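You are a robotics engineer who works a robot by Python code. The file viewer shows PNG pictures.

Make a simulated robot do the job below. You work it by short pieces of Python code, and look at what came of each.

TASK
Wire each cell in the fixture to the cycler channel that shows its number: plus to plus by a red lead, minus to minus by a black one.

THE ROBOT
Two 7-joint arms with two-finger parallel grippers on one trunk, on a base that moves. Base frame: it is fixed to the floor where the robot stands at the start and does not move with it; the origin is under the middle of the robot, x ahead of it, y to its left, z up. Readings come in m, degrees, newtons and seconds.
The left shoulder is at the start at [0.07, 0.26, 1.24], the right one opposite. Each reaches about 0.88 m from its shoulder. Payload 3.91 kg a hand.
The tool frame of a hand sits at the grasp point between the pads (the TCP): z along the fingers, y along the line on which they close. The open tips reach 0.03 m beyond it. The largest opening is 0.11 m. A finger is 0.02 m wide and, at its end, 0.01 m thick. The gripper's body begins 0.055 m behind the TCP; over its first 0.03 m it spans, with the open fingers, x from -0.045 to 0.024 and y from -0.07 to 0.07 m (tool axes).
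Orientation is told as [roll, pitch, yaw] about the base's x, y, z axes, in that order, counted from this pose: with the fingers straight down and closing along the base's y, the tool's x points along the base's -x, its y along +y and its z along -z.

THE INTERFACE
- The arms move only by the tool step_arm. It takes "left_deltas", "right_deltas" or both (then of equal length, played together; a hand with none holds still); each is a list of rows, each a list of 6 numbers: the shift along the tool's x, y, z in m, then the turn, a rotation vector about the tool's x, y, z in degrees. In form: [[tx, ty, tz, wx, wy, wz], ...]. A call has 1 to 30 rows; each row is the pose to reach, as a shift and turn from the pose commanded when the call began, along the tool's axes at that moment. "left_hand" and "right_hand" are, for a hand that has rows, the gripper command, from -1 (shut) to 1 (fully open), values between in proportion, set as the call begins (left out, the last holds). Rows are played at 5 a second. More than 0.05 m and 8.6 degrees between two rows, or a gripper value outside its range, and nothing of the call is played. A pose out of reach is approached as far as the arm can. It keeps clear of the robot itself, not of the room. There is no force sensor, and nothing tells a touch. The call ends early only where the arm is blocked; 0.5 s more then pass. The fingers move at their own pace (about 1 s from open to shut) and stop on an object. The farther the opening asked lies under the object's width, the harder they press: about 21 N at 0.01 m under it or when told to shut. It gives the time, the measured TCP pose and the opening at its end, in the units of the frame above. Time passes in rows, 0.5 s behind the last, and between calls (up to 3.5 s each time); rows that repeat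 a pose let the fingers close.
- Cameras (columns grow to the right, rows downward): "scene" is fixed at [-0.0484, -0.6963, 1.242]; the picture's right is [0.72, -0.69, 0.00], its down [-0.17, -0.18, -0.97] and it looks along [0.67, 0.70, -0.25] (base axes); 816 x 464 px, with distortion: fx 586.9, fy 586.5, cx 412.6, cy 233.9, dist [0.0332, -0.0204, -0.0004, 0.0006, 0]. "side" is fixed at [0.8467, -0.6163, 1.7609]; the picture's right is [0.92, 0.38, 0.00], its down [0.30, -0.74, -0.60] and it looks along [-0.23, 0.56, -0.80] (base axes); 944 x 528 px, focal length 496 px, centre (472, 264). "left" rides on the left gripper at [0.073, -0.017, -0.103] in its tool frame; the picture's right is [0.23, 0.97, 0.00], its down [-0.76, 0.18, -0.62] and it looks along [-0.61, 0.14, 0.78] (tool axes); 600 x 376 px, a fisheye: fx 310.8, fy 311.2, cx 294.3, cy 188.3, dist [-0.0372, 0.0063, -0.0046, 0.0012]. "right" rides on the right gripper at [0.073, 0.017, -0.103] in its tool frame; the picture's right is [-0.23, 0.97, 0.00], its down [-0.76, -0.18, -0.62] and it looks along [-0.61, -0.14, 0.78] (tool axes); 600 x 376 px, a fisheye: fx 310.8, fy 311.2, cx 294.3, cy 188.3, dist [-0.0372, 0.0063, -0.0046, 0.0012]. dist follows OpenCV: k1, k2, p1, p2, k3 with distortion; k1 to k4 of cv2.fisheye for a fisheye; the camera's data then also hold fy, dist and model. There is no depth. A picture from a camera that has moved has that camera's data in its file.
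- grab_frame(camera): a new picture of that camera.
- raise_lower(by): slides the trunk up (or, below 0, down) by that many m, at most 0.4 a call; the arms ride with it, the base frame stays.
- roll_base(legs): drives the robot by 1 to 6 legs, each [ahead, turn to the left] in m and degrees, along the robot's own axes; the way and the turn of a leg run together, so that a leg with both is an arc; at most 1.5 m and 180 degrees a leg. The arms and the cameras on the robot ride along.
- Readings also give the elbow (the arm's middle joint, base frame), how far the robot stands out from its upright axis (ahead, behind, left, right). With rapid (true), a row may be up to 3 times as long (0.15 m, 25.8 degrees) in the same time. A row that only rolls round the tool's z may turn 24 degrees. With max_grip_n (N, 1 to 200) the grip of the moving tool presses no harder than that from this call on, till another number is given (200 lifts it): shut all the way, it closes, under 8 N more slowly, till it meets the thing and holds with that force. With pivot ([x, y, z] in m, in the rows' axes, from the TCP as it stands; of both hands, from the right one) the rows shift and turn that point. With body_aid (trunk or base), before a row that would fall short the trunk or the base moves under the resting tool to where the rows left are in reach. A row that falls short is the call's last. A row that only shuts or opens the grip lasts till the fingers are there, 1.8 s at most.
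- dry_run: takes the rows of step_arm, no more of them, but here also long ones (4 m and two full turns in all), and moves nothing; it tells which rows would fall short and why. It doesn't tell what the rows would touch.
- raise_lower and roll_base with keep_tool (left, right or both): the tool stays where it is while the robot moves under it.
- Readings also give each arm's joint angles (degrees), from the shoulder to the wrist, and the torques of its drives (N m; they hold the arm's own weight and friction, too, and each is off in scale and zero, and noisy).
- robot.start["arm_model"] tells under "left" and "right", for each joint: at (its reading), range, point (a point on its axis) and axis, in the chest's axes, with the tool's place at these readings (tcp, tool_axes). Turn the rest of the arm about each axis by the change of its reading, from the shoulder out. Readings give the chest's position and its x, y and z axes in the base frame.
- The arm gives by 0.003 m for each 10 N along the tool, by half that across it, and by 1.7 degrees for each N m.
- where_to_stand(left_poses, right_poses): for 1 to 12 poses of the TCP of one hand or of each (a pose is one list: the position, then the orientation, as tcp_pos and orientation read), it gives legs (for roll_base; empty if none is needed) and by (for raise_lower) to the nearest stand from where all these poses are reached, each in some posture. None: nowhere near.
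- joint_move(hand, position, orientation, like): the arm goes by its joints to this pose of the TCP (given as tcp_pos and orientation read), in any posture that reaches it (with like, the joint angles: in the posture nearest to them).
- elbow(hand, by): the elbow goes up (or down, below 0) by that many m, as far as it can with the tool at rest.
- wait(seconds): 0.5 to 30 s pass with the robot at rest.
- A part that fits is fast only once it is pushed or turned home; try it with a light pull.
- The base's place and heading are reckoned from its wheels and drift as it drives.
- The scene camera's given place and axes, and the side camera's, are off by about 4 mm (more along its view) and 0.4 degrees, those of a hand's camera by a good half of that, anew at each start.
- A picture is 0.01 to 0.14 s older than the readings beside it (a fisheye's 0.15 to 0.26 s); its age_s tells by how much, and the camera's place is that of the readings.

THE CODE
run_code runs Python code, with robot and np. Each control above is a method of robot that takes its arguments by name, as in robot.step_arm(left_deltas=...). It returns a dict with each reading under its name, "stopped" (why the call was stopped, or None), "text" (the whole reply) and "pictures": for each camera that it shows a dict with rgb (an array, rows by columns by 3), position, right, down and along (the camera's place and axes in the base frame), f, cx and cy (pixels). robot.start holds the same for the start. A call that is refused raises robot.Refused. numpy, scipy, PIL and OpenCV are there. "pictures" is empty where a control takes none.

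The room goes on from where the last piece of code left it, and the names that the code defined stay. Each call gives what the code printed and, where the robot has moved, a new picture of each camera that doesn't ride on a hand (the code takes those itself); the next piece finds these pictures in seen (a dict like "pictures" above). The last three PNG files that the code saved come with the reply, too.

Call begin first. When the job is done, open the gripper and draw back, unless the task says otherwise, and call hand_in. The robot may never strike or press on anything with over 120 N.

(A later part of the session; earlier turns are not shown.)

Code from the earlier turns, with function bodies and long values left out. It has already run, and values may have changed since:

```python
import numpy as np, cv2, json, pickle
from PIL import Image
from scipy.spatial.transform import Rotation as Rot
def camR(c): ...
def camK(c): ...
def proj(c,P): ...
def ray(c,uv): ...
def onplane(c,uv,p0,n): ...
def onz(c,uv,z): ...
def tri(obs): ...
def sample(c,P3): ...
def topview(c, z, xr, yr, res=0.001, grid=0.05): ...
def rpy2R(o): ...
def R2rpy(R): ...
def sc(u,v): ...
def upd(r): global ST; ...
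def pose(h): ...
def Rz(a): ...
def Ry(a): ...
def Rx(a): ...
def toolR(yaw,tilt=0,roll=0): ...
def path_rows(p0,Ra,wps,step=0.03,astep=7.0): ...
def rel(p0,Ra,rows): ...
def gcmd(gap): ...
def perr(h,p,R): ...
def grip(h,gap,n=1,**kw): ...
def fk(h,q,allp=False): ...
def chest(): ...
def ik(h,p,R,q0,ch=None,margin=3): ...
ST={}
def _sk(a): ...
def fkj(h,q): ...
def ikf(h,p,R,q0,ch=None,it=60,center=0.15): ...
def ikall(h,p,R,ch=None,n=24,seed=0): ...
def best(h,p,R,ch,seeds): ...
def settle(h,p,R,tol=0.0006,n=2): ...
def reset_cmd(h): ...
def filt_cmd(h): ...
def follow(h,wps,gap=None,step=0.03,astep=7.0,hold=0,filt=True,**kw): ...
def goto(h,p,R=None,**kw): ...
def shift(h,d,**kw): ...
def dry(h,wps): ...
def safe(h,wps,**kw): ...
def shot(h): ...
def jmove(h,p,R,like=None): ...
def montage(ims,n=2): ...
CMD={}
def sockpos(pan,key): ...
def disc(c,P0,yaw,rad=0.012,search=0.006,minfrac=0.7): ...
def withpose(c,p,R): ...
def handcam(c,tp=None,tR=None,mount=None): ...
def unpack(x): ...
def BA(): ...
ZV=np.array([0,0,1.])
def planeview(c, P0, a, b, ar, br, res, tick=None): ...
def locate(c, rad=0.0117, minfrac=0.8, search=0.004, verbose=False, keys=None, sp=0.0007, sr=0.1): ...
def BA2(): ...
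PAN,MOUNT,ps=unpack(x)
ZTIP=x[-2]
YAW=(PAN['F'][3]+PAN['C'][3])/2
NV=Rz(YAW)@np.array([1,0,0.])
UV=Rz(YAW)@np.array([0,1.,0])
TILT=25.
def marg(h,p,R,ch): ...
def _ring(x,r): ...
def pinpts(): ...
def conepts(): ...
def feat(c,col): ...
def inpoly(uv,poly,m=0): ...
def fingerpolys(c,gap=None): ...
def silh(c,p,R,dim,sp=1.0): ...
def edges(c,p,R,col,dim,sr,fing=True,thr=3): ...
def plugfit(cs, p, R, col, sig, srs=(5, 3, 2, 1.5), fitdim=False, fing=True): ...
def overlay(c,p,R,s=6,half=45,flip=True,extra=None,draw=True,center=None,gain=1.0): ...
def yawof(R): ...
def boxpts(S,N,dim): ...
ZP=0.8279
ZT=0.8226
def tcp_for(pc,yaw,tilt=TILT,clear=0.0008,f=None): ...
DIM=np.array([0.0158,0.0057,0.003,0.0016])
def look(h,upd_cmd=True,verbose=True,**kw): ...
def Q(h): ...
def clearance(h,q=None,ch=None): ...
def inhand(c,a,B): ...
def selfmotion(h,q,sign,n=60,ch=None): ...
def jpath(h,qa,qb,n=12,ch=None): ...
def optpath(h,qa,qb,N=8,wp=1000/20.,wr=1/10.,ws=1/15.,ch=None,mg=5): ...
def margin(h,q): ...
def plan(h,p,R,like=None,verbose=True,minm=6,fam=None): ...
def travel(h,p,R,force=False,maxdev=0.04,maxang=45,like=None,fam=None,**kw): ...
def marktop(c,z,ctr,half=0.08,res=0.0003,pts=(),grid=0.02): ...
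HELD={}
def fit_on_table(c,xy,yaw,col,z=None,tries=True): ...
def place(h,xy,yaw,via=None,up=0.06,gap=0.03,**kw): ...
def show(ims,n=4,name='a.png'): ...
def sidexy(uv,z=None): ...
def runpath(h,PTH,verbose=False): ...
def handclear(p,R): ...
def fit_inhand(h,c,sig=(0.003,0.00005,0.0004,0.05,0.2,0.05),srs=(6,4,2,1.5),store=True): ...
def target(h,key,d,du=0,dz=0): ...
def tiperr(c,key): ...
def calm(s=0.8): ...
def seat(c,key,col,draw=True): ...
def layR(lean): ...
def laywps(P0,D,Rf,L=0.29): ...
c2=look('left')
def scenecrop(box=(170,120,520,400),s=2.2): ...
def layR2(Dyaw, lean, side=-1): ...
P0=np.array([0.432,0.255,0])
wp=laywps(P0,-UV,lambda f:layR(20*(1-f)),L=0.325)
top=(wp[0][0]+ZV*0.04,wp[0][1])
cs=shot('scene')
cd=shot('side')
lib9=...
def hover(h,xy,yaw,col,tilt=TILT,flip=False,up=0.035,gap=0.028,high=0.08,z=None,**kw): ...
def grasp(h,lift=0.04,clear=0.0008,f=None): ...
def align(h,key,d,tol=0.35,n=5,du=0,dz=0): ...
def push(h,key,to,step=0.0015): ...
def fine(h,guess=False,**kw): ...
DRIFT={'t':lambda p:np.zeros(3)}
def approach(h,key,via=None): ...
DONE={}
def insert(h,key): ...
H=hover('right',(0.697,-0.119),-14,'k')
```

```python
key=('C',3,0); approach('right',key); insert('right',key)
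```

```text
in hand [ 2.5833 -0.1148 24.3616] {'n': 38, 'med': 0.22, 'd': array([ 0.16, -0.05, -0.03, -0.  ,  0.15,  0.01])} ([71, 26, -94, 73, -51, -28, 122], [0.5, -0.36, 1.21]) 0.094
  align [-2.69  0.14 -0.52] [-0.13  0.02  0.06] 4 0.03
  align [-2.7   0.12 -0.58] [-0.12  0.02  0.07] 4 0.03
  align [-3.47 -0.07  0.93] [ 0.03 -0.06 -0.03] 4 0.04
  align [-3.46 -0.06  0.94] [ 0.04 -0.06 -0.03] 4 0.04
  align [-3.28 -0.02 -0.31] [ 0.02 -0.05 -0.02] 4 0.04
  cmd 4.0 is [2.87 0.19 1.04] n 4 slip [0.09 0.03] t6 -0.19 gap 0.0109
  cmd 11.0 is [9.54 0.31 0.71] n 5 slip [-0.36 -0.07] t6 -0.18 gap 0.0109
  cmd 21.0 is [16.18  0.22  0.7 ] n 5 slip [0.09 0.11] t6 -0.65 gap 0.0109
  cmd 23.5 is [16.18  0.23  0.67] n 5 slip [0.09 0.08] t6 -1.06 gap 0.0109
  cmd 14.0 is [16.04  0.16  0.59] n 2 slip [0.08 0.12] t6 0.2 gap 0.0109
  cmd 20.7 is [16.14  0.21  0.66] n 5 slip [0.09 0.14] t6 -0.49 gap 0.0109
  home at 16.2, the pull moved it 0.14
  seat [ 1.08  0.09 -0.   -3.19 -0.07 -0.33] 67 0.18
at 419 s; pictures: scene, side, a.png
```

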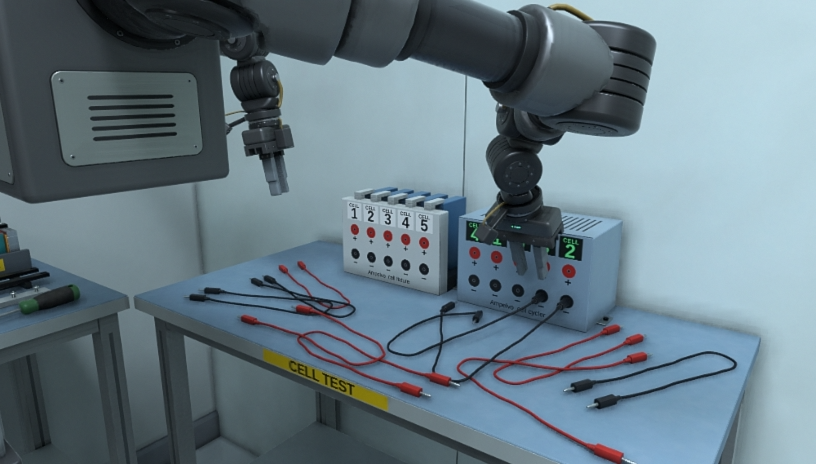

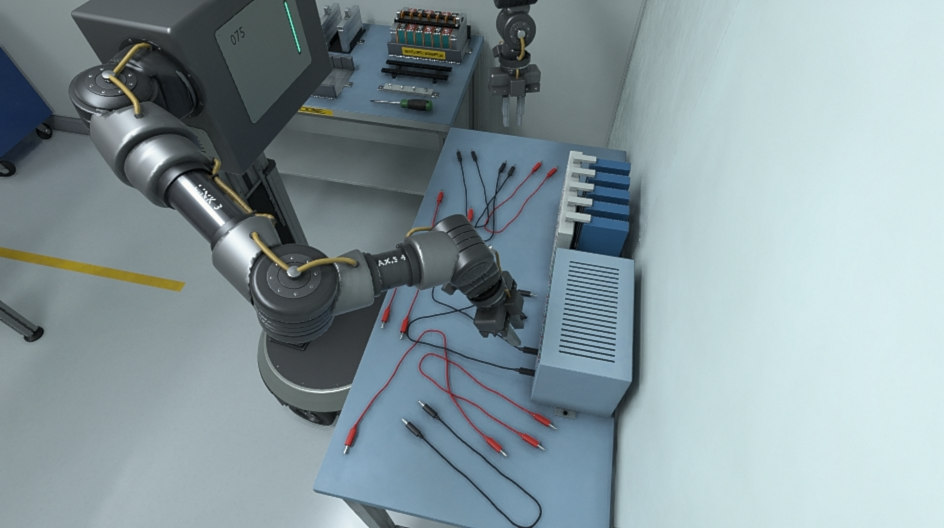

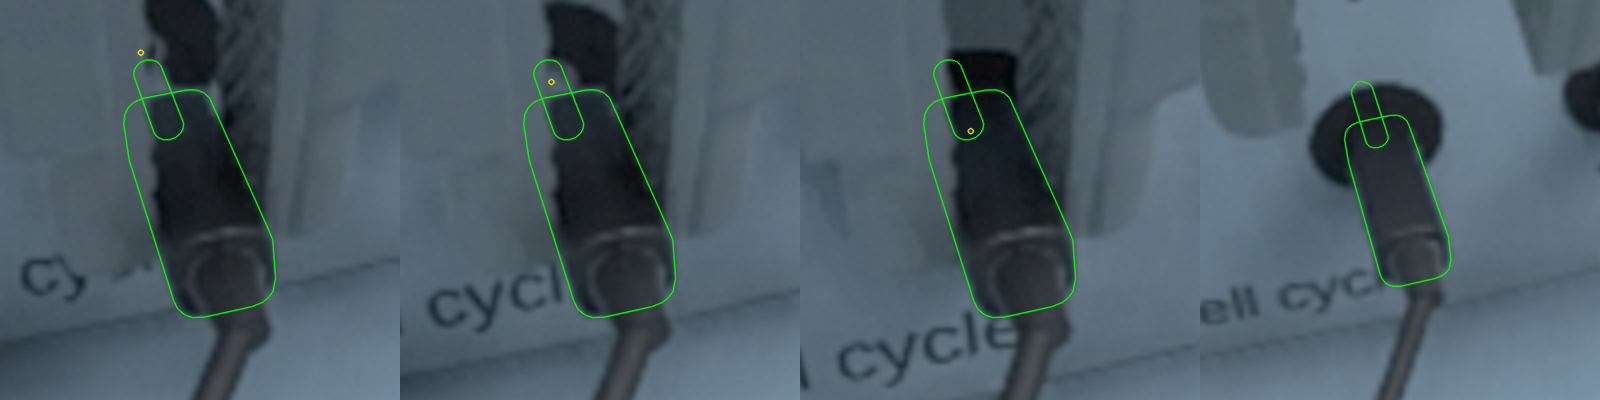

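```python
AIM={'right':(0.00025,0.0006),'left':(0,0.0004)}
src=lib9[lib9.index('def approach'):lib9.index('DONE={}')].replace("target(h,key,0.003)","target(h,key,0.003,*AIM[h])").replace("c=align(h,key,0.003)","c=align(h,key,0.003,du=AIM[h][0],dz=AIM[h][1],tol=0.45,n=4)"); exec(src)
travel('right',(0.66,-0.06,0.94),toolR(10,0),gap=0.11); calm(); cr=look('right')
show([topview(cr,ZP,(0.52,0.78),(-0.2,0.1),0.0004)],1)
```

```text
locate right 4 [-1.08  0.85 -0.26  0.06 -0.02  0.1 ] 0.04160544408289052
at 422 s; pictures: scene, side, a.png
```

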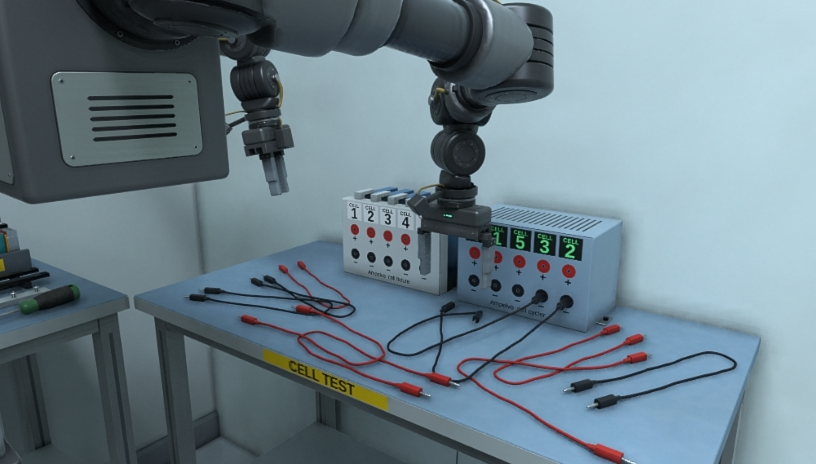

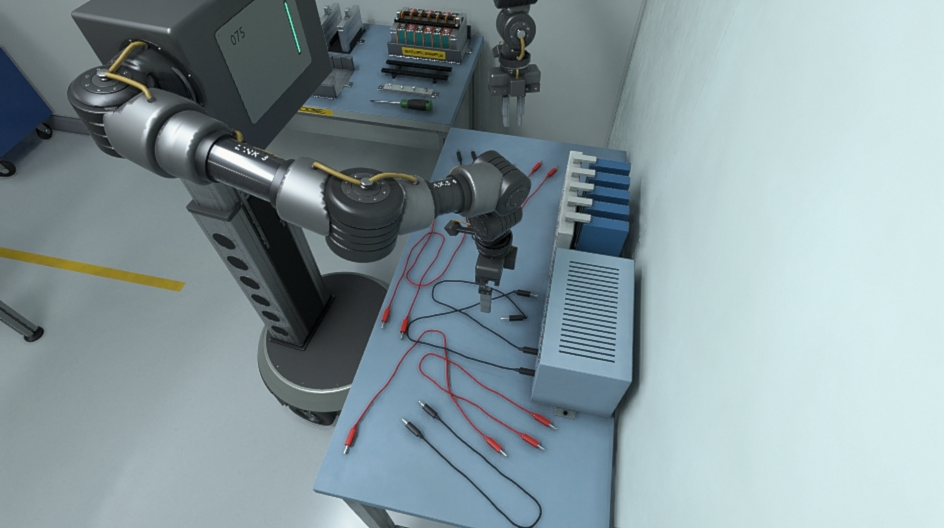

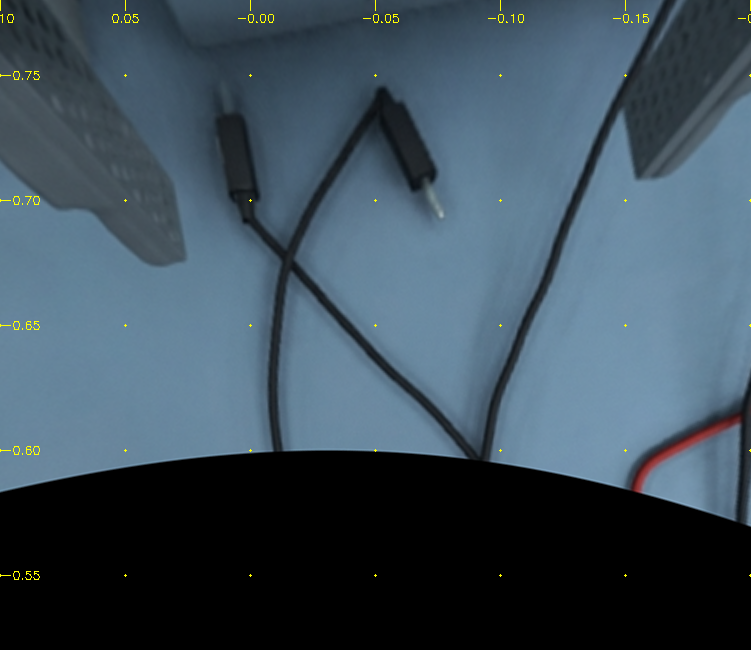

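```python
R=toolR(3,10); g=np.array([0.635,-0.0095,ZT+0.0008]); off=-R[:,2]*ZTIP+ZV*0.0017
R2=toolR(25,25); o2=-R2[:,2]*ZTIP
wp=[(g+off+np.array([0.02,-0.01,0.06]),R),(g+off+np.array([0.06,-0.02,0.19]),R),(np.array([0.70,0.085,ZT+0.20])+o2,R2)]
wp2=[(np.array([0.70,0.085,ZT+0.16])+o2,R2),(np.array([0.655,0.07,ZT+0.13])+o2,R2),(np.array([0.59,0.055,ZT+0.06])+o2,R2),(np.array([0.54,0.045,ZT+0.014])+o2,toolR(20,15))]
print(dry('right',[(g+off+ZV*0.03,R),(g+off,R)]+wp+wp2))
safe('right',[(g+off+ZV*0.03,R)],gap=0.024,hold=3); goto('right',g+off,R,step=0.012,hold=2); print(grip('right',0))
safe('right',wp,step=0.015,astep=4); calm(1.5)
show([scenecrop((300,150,600,420),2.5)],1)
```

```text
every row is in reach
0.0031
at 433 s; pictures: scene, side, a.png
```

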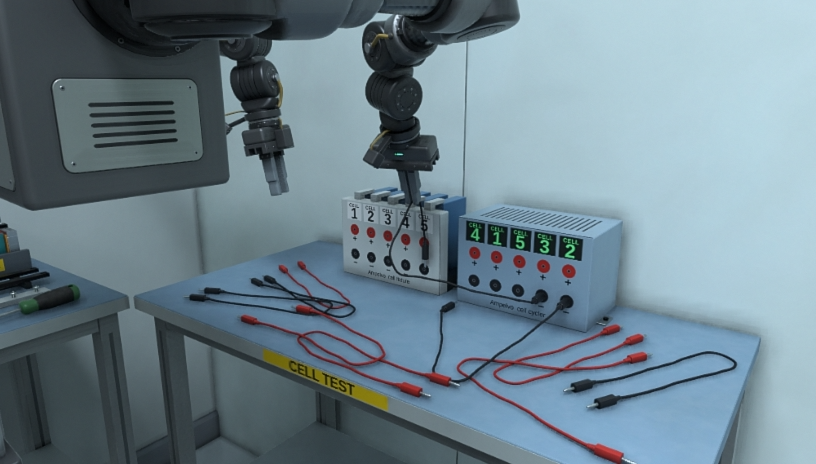

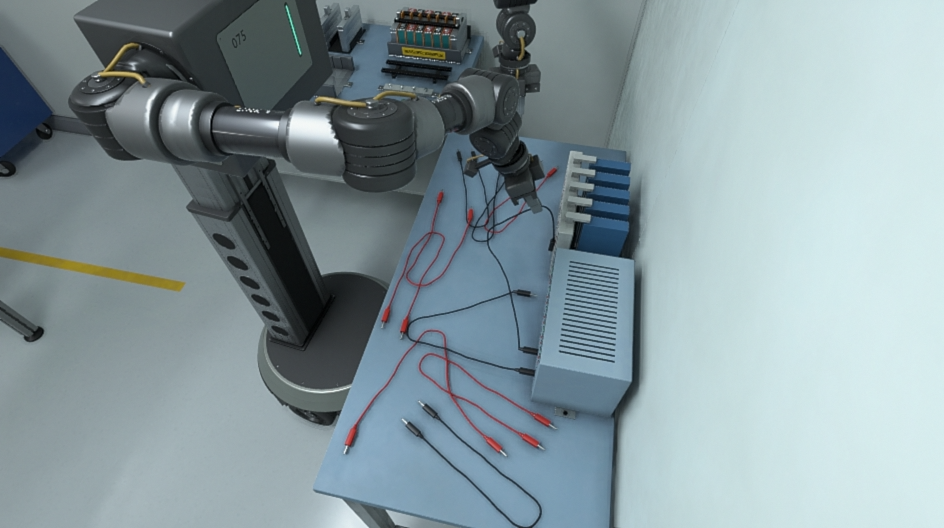

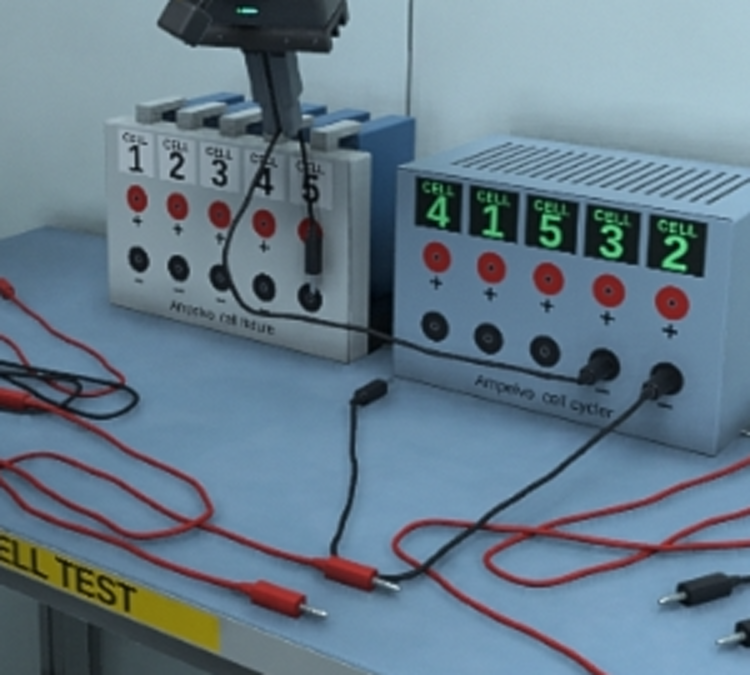

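```python
wp2=[(np.array([0.655,0.075,ZT+0.19])+o2,R2),(np.array([0.655,0.075,ZT+0.148])+o2,R2),(np.array([0.62,0.065,ZT+0.12])+o2,R2),(np.array([0.575,0.055,ZT+0.06])+o2,R2),(np.array([0.545,0.048,ZT+0.014])+o2,toolR(25,15))]
safe('right',wp2,step=0.012,astep=4,hold=2); grip('right',0.02); shift('right',[0,0,0.08],step=0.02)
travel('right',(0.58,-0.15,1.0),toolR(45,15)); travel('right',(0.58,-0.36,1.05),toolR(60,10))
cd=shot('side'); Image.fromarray(topview(cd,ZP,(0.45,0.82),(-0.25,0.3),0.0006)).save('a.png')
```

```text
at 445 s; pictures: scene, side, a.png
```

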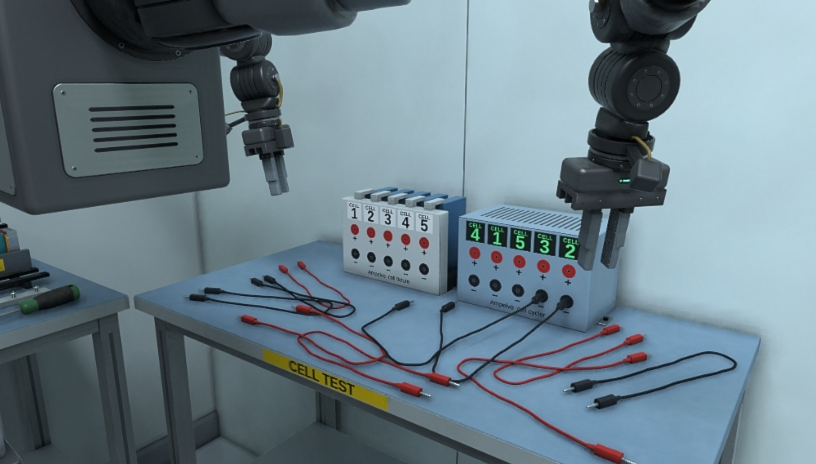

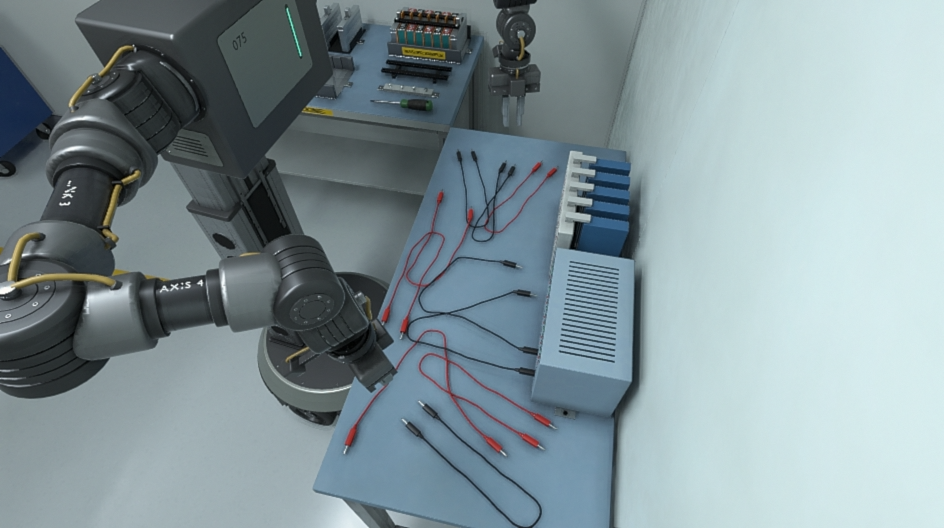

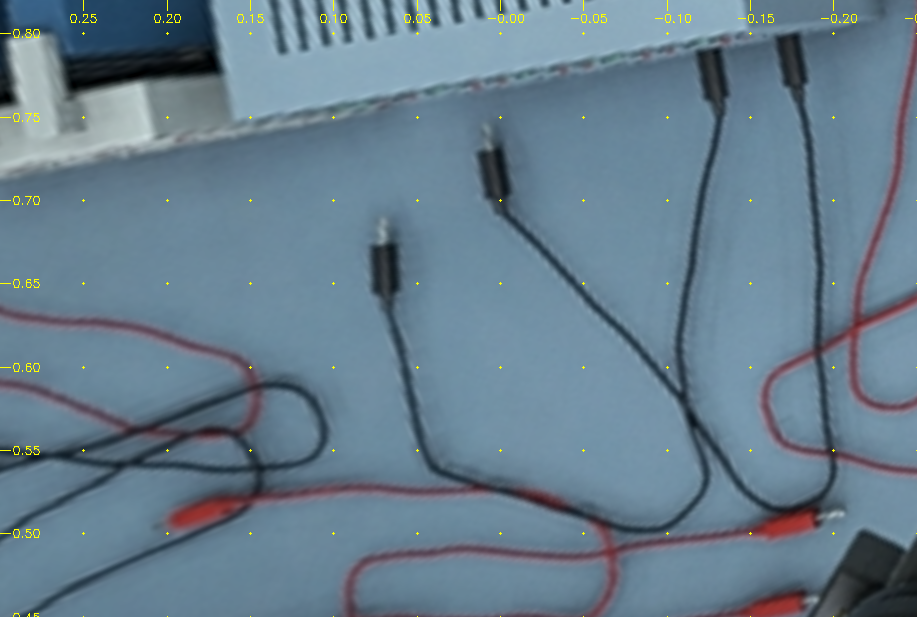

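```python
LOW=lambda q:q[5]<-55 and abs(q[6])<130 and q[2]>-70
HIGH=lambda q:q[2]<-80 and q[5]>-55
travel('left',(0.60,0.2,0.97),toolR(-20,25))
travel('left',(0.63,0.12,0.95),toolR(2,25),force=True,fam=LOW); print(Q('left'))
H=hover('left',(0.659,0.069),2,'k'); grasp('left'); show(H['ims'])
```

```text
plan left [ 27.   1. -38.  97.  18. -98.  17.] dev 0.019 ang 23 clear 0.106 margin 17 zmin 0.949 n 4
([26, 0, -36, 98, 14, -98, 20], [0.31, 0.26, 1.0])
locate left 8 [ 0.23  0.59 -0.22  0.04 -0.    0.19] 0.03695799773999258
plug [0.6588 0.0707] 2.9 {'n': 120, 'med': 0.19, 'd': array([-0.17,  1.71, -0.01,  0.02,  0.01,  0.85]), 'frac': 0.86} ([28, -5, -41, 81, 14, -85, 24], [0.31, 0.23, 1.0]) 0.108
grasp: table [ 3.3679  0.     24.4669] n 4 fit [ 3.3369  0.0444 23.5393] {'n': 42, 'med': 0.15, 'd': array([-0.36,  0.04,  0.85,  0.  ,  0.02, -0.01])} gap 0.0109 0.0109
at 460 s; pictures: scene, side, a.png
```

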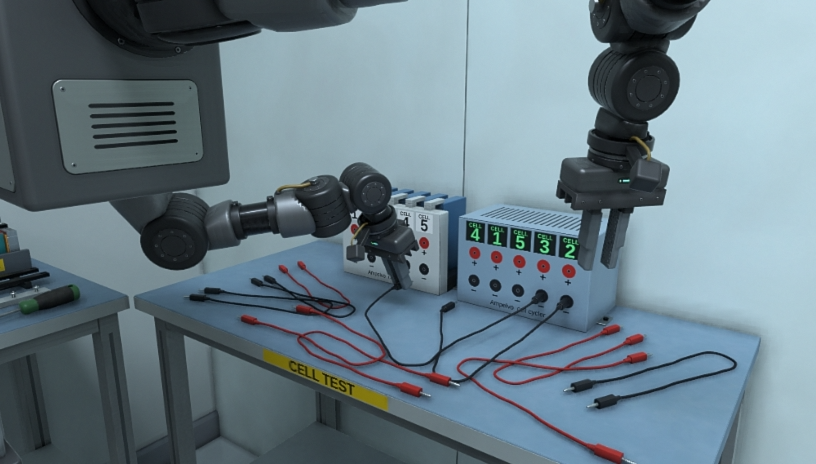

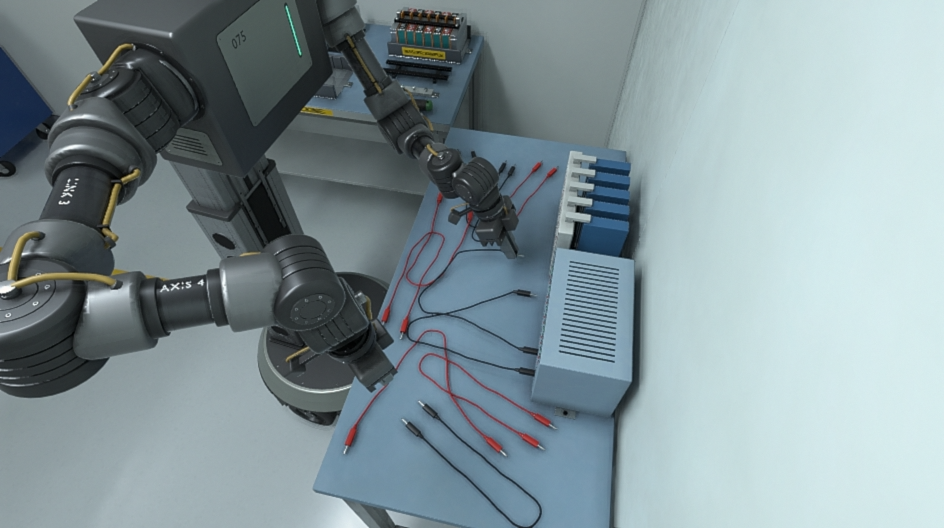

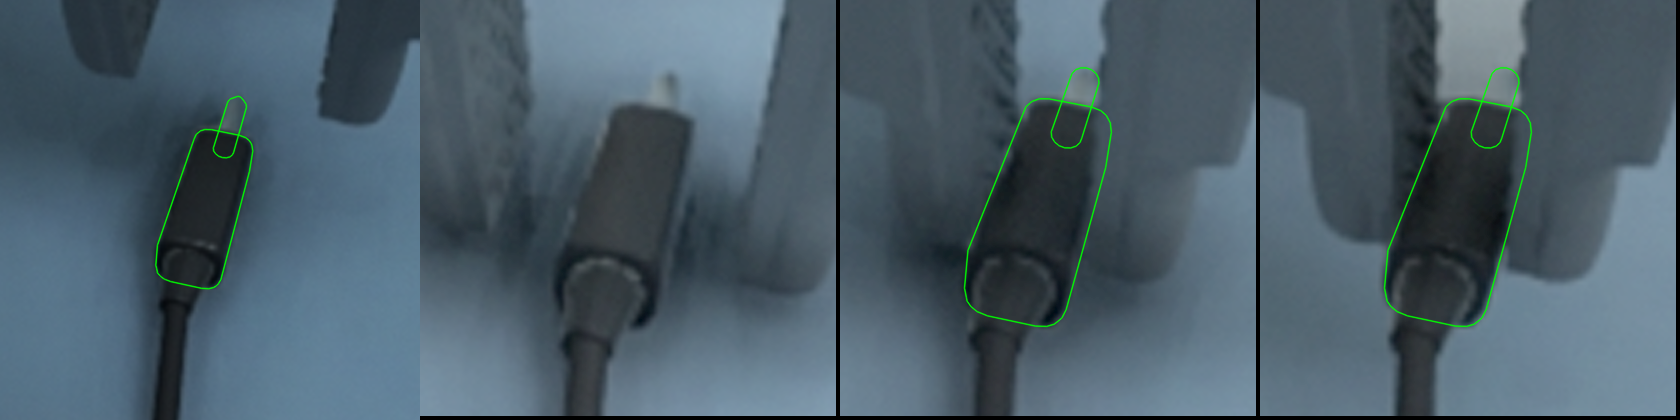

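```python
key=('F',2,0); approach('left',key); insert('left',key)
```

```text
in hand [ 3.3527  0.0685 23.7657] {'n': 41, 'med': 0.2, 'd': array([ 0.08,  0.02, -0.21,  0.  ,  0.11, -0.01])} ([28, 0, -27, 82, 16, -86, 16], [0.32, 0.27, 1.0]) 0.092
  align [-2.8   0.33 -0.04] [-0.16  0.01  0.16] 4 0.07
  cmd 4.0 is [ 3.82 -0.05  0.38] n 4 slip [-0.03  0.01] t6 0.28 gap 0.0109
  cmd 11.0 is [ 9.53 -0.16  0.23] n 4 slip [ 0.22 -0.15] t6 0.64 gap 0.0109
  cmd 21.0 is [16.37 -0.14  0.39] n 4 slip [0.42 0.04] t6 1.99 gap 0.0109
  cmd 23.5 is [16.38 -0.09  0.4 ] n 4 slip [ 0.05 -0.01] t6 2.9 gap 0.0109
  cmd 14.2 is [16.3  -0.1   0.22] n 4 slip [ 0.22 -0.01] t6 -0.79 gap 0.0109
  cmd 20.9 is [16.36 -0.08  0.36] n 4 slip [ 0.06 -0.03] t6 2.03 gap 0.0109
  home at 16.4, the pull moved it 0.08
  seat [ 0.95 -0.   -0.13  3.36  0.21  0.43] 63 0.19
at 480 s; pictures: scene, side, a.png
```

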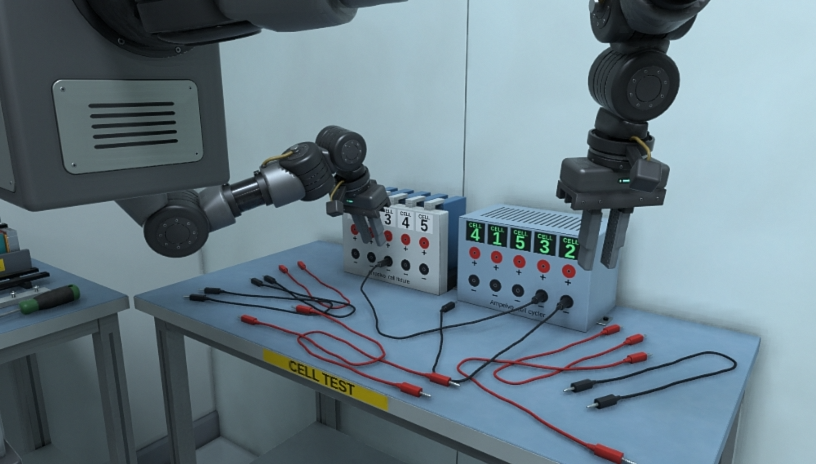

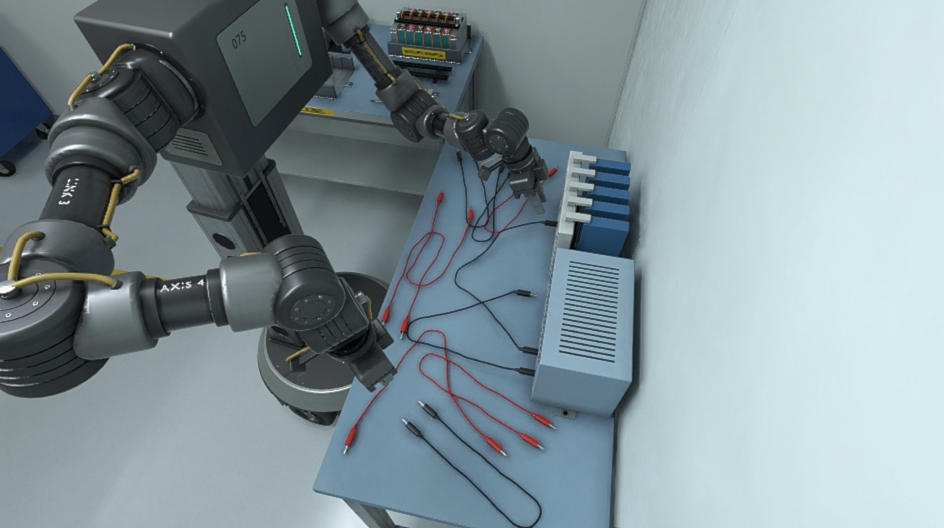

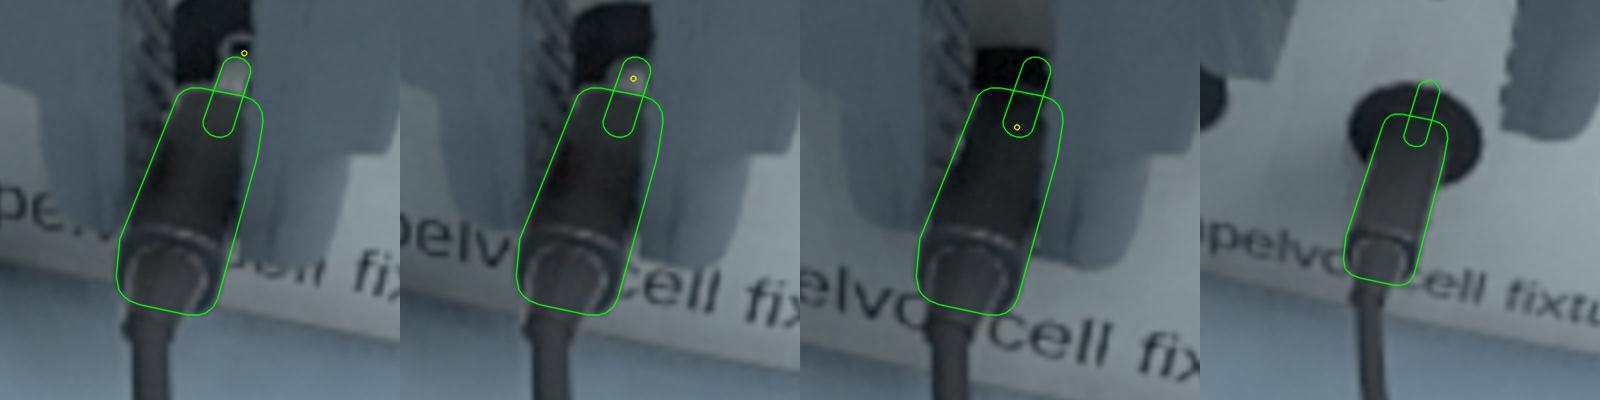

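```python
AIM['left']=(-0.0001,0.0003)
travel('left',(0.66,0.08,0.96),toolR(10,25))
H=hover('left',(0.716,0.005),10,'k'); grasp('left'); show(H['ims'],name='b.png')
R=toolR(YAW,25)
safe('left',[((0.675,0.03,0.92),R),((0.655,0.12,0.935),R),((0.645,0.2,0.935),R)],step=0.012)
```

```text
locate left 13 [ 0.25 -0.25  2.78 -0.07  0.01 -0.15] 0.04674149541672305
plug [0.7159 0.0048] 9.8 {'n': 120, 'med': 0.11, 'd': array([-0.15, -0.17, -0.01,  0.02,  0.01, -0.17]), 'frac': 0.87} ([41, -14, -43, 56, 3, -78, 46], [0.38, 0.17, 1.06]) 0.098
grasp: table [ 1.8272  0.     25.1017] n 7 fit [ 1.6102  0.0124 24.7021] {'n': 38, 'med': 0.11, 'd': array([ 0.03,  0.01,  0.45,  0.  ,  0.  , -0.01])} gap 0.0111 0.0111
at 495 s; pictures: scene, side, b.png
```

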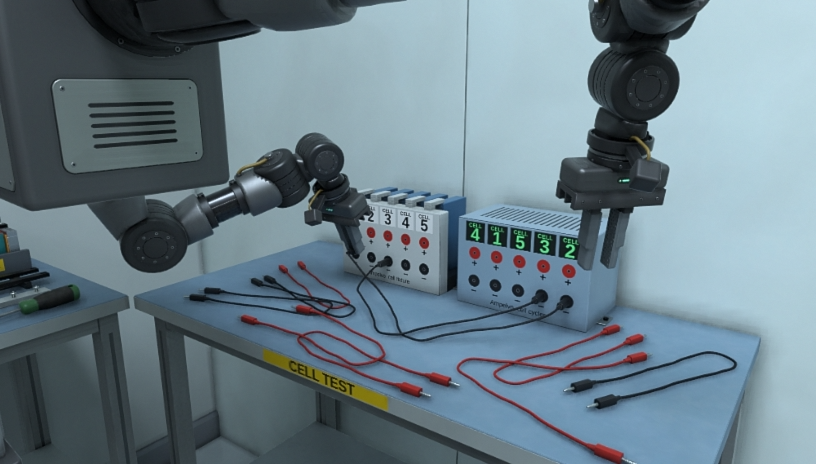

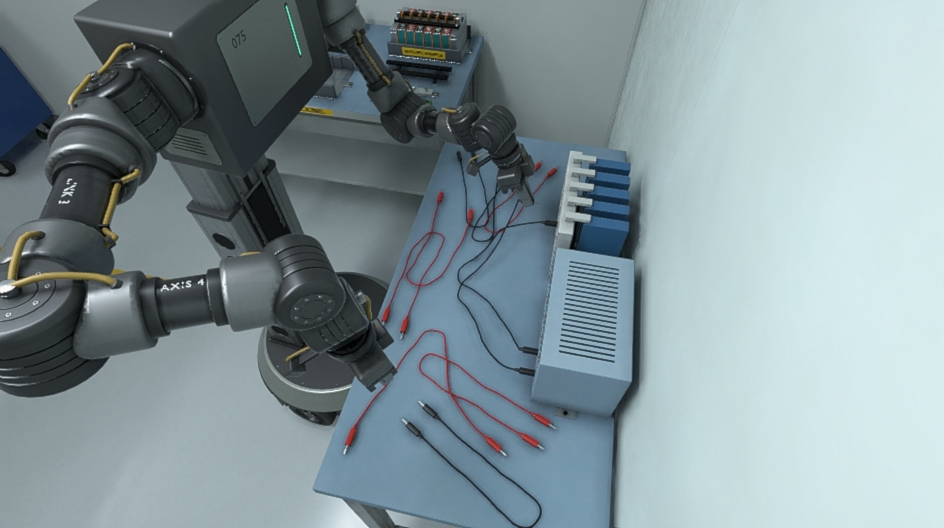

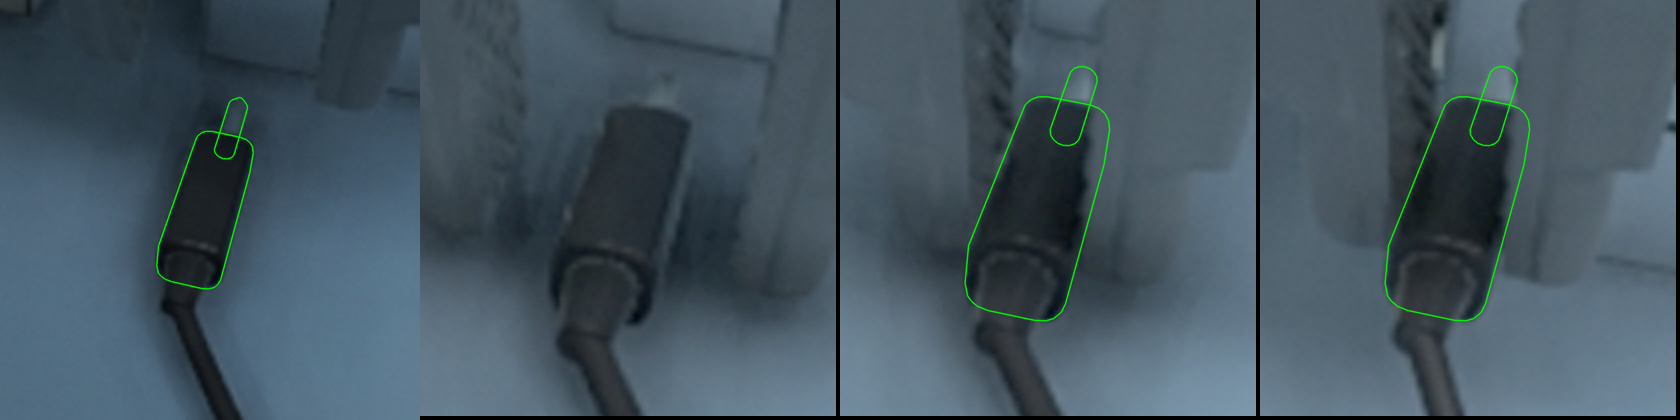

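```python
key=('F',1,0); approach('left',key); insert('left',key)
```

```text
in hand [ 1.682   0.0294 24.5446] {'n': 39, 'med': 0.1, 'd': array([-0.13,  0.02,  0.11,  0.  ,  0.01, -0.01])} ([24, 2, -18, 86, -1, -86, 24], [0.3, 0.29, 0.99]) 0.094
  align [-2.15  0.03  0.68] [-0.09 -0.06 -0.06] 5 0.04
  cmd 4.0 is [ 3.9  -0.27  0.51] n 5 slip [-0.14 -0.02] t6 0.77 gap 0.011
  cmd 11.0 is [10.09 -0.26  0.49] n 5 slip [-0.26 -0.05] t6 1.1 gap 0.011
  cmd 21.0 is [16.65 -0.17  0.52] n 5 slip [-0.2   0.05] t6 2.84 gap 0.011
  cmd 23.5 is [16.69 -0.13  0.49] n 5 slip [-0.28  0.06] t6 3.72 gap 0.011
  cmd 14.5 is [16.54 -0.15  0.59] n 5 slip [-0.1   0.07] t6 -0.29 gap 0.011
  cmd 21.2 is [16.67 -0.12  0.51] n 5 slip [-0.21  0.07] t6 2.59 gap 0.011
  home at 16.7, the pull moved it 0.15
  seat [ 0.07 -0.13 -0.06  2.7   0.06  0.22] 64 0.15
at 515 s; pictures: scene, side, a.png
```

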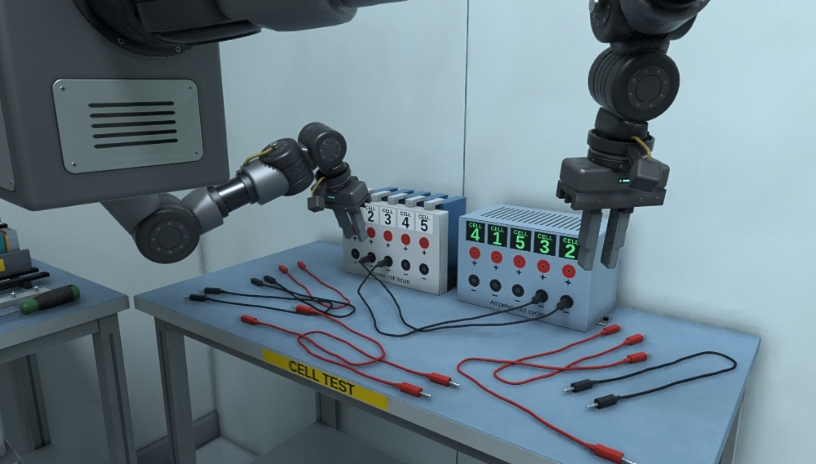

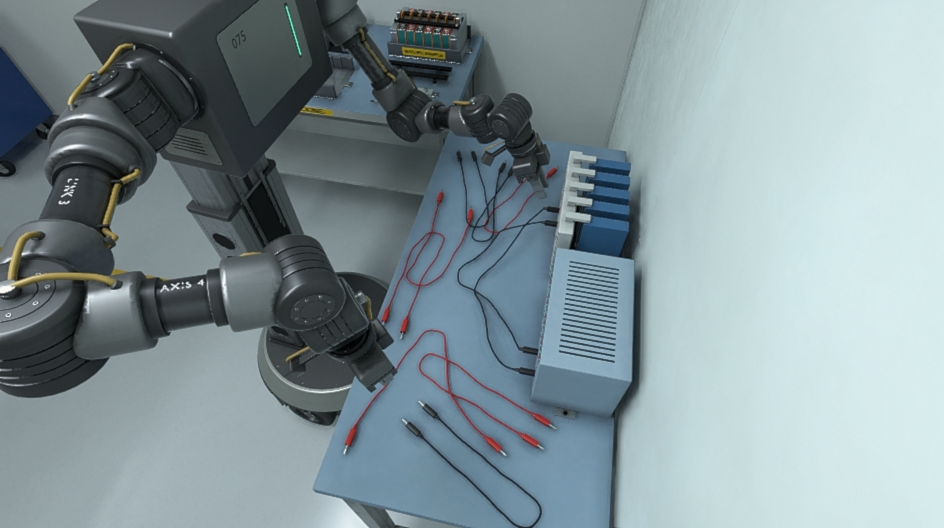

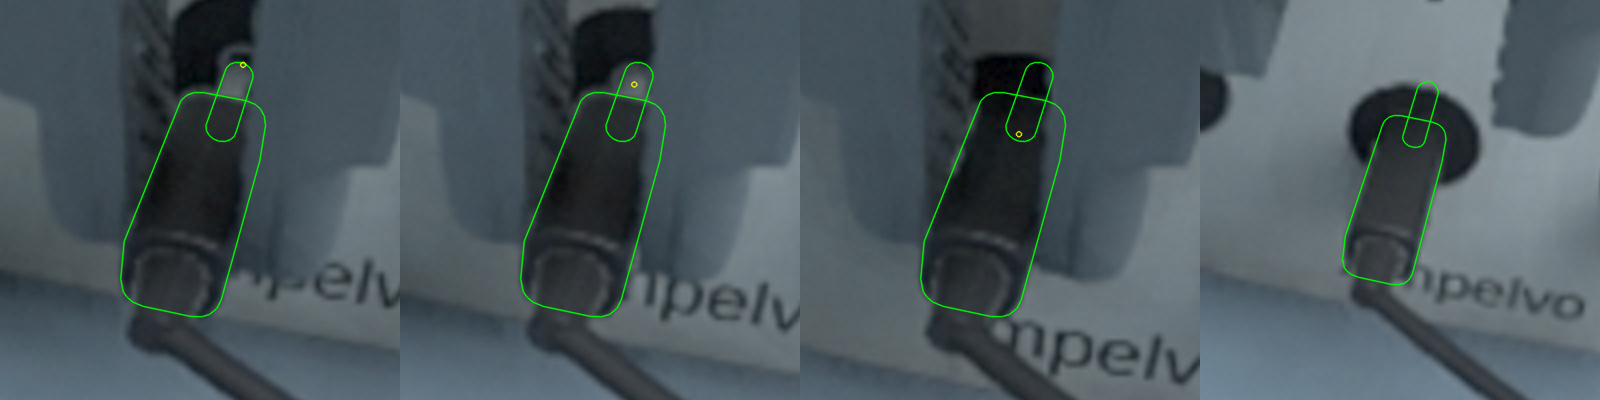

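```python
travel('left',(0.60,0.28,0.97),toolR(10,25),gap=0.11)
travel('left',(0.55,0.28,0.96),toolR(-90,-5),force=True,fam=HIGH); calm(); c1=look('left'); print(Q('left'))
travel('left',(0.50,0.40,0.95),toolR(-90,-10)); calm(); c2=look('left'); print(Q('left'))
show([topview(c1,ZT+0.003,(0.44,0.68),(0.07,0.36),0.00035),topview(c2,ZP,(0.36,0.68),(0.2,0.48),0.00045)],2)
for xy,yw in (((0.437,0.39),125),((0.397,0.375),122),((0.555,0.375),90),((0.66,0.41),75)):
    p,R=tcp_for([*xy,ZP],yw); print(xy,yw)
    for q,m,el in ikall('left',p,R): print('   ',np.round(q),round(m),np.round(el,2),clearance('left',q))
```

```text
plan left [  96.   26. -123.  102.  -64.   -2.   70.] dev 0.044 ang 33 clear 0.098 margin 20 zmin 0.945 n 4
Traceback (most recent call last):
  File "code76", line 3, in <module>
    travel('left',(0.55,0.28,0.96),toolR(-90,-5),force=True,fam=HIGH); calm(); c1=look('left'); print(Q('left'))
    ~~~~~~^^^^^^^^^^^^^^^^^^^^^^^^^^^^^^^^^^^^^^^^^^^^^^^^^^^^^^^^^^^
RuntimeError: path strays
at 517 s; pictures: scene, side
```

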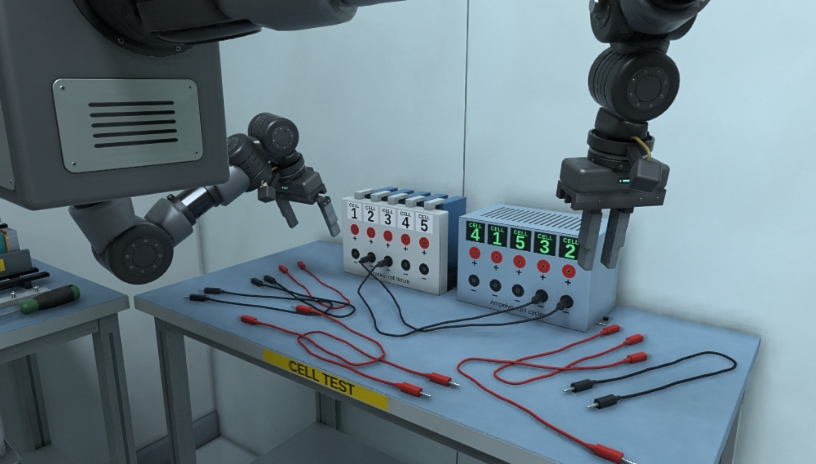

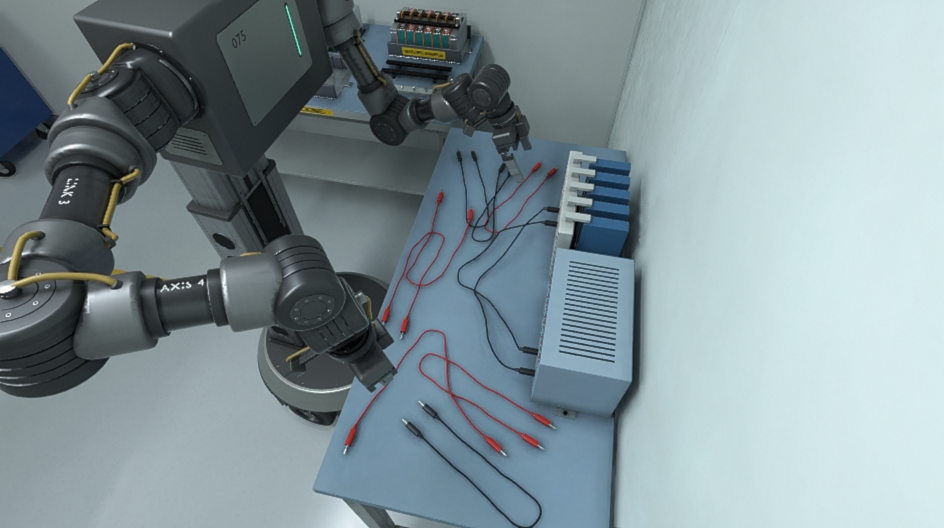

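```python
travel('left',(0.55,0.28,0.96),toolR(-90,-5),force=True,fam=HIGH,maxdev=0.06); calm(); c1=look('left',minfrac=0.6); print(Q('left'))
travel('left',(0.50,0.40,0.95),toolR(-90,-10)); calm(); c2=look('left',minfrac=0.6); print(Q('left'))
show([topview(c1,ZT+0.003,(0.44,0.68),(0.07,0.36),0.00035),topview(c2,ZP,(0.36,0.68),(0.2,0.48),0.00045)],2)
for xy,yw in (((0.437,0.39),125),((0.397,0.375),122),((0.555,0.375),90),((0.66,0.41),75)):
    p,R=tcp_for([*xy,ZP],yw); print(xy,yw)
    for q,m,el in ikall('left',p,R): print('   ',np.round(q),round(m),np.round(el,2),clearance('left',q))
```

```text
plan left [  96.   26. -123.  102.  -64.   -2.   70.] dev 0.044 ang 33 clear 0.098 margin 20 zmin 0.945 n 4
locate left 4 [ 0.76  1.85  0.12 -0.01 -0.07  0.08] 0.034343324219440266
([89, 29, -110, 100, -74, -7, 67], [0.45, 0.45, 1.31])
locate left 0 [0. 0. 0. 0. 0. 0.] None
([89, 44, -114, 108, -76, -13, 59], [0.38, 0.53, 1.31])
(0.437, 0.39) 125
    [  81.   27. -130.   97.  -71.   -8.  -78.] 13 [0.44 0.45 1.26] 0.137
(0.397, 0.375) 122
    [  81.   27. -132.  106.  -72.  -13.  -71.] 12 [0.44 0.44 1.25] 0.151
(0.555, 0.375) 90
    [  81.   20. -127.   81.  -71.  -16. -118.] 13 [0.46 0.4  1.25] 0.092
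    [  20.   16.  -22.   90.   -8. -108.  109.] 7 [0.26 0.37 0.99] 0.106
    [  24.   22.  -40.   89.   28. -109.   88.] 6 [0.27 0.4  1.01] 0.102
(0.66, 0.41) 75
    [ 37.  17. -20.  62. -46. -89. 125.] 26 [0.35 0.38 1.05] 0.025
    [ 34.  11. -30.  63.  45. -89.  46.] 26 [0.34 0.34 1.03] 0.025
    [ 32.  14. -26.  68.  12. -92.  75.] 23 [0.33 0.37 1.03] 0.025
    [  79.   17. -126.   57.  -62.  -11. -153.] 19 [0.47 0.38 1.24] 0.025
    [ 43. -11.  15.  49.  76. -48. -11.] 8 [0.4  0.22 1.08] 0.024
    [ 50. -19.  44.  53.  70. -25. -27.] 4 [0.42 0.19 1.11] 0.025
    [ 78. -22. 123.  66.  27.  12. -73.] 1 [0.48 0.18 1.24] 0.025
at 526 s; pictures: scene, side, a.png
```

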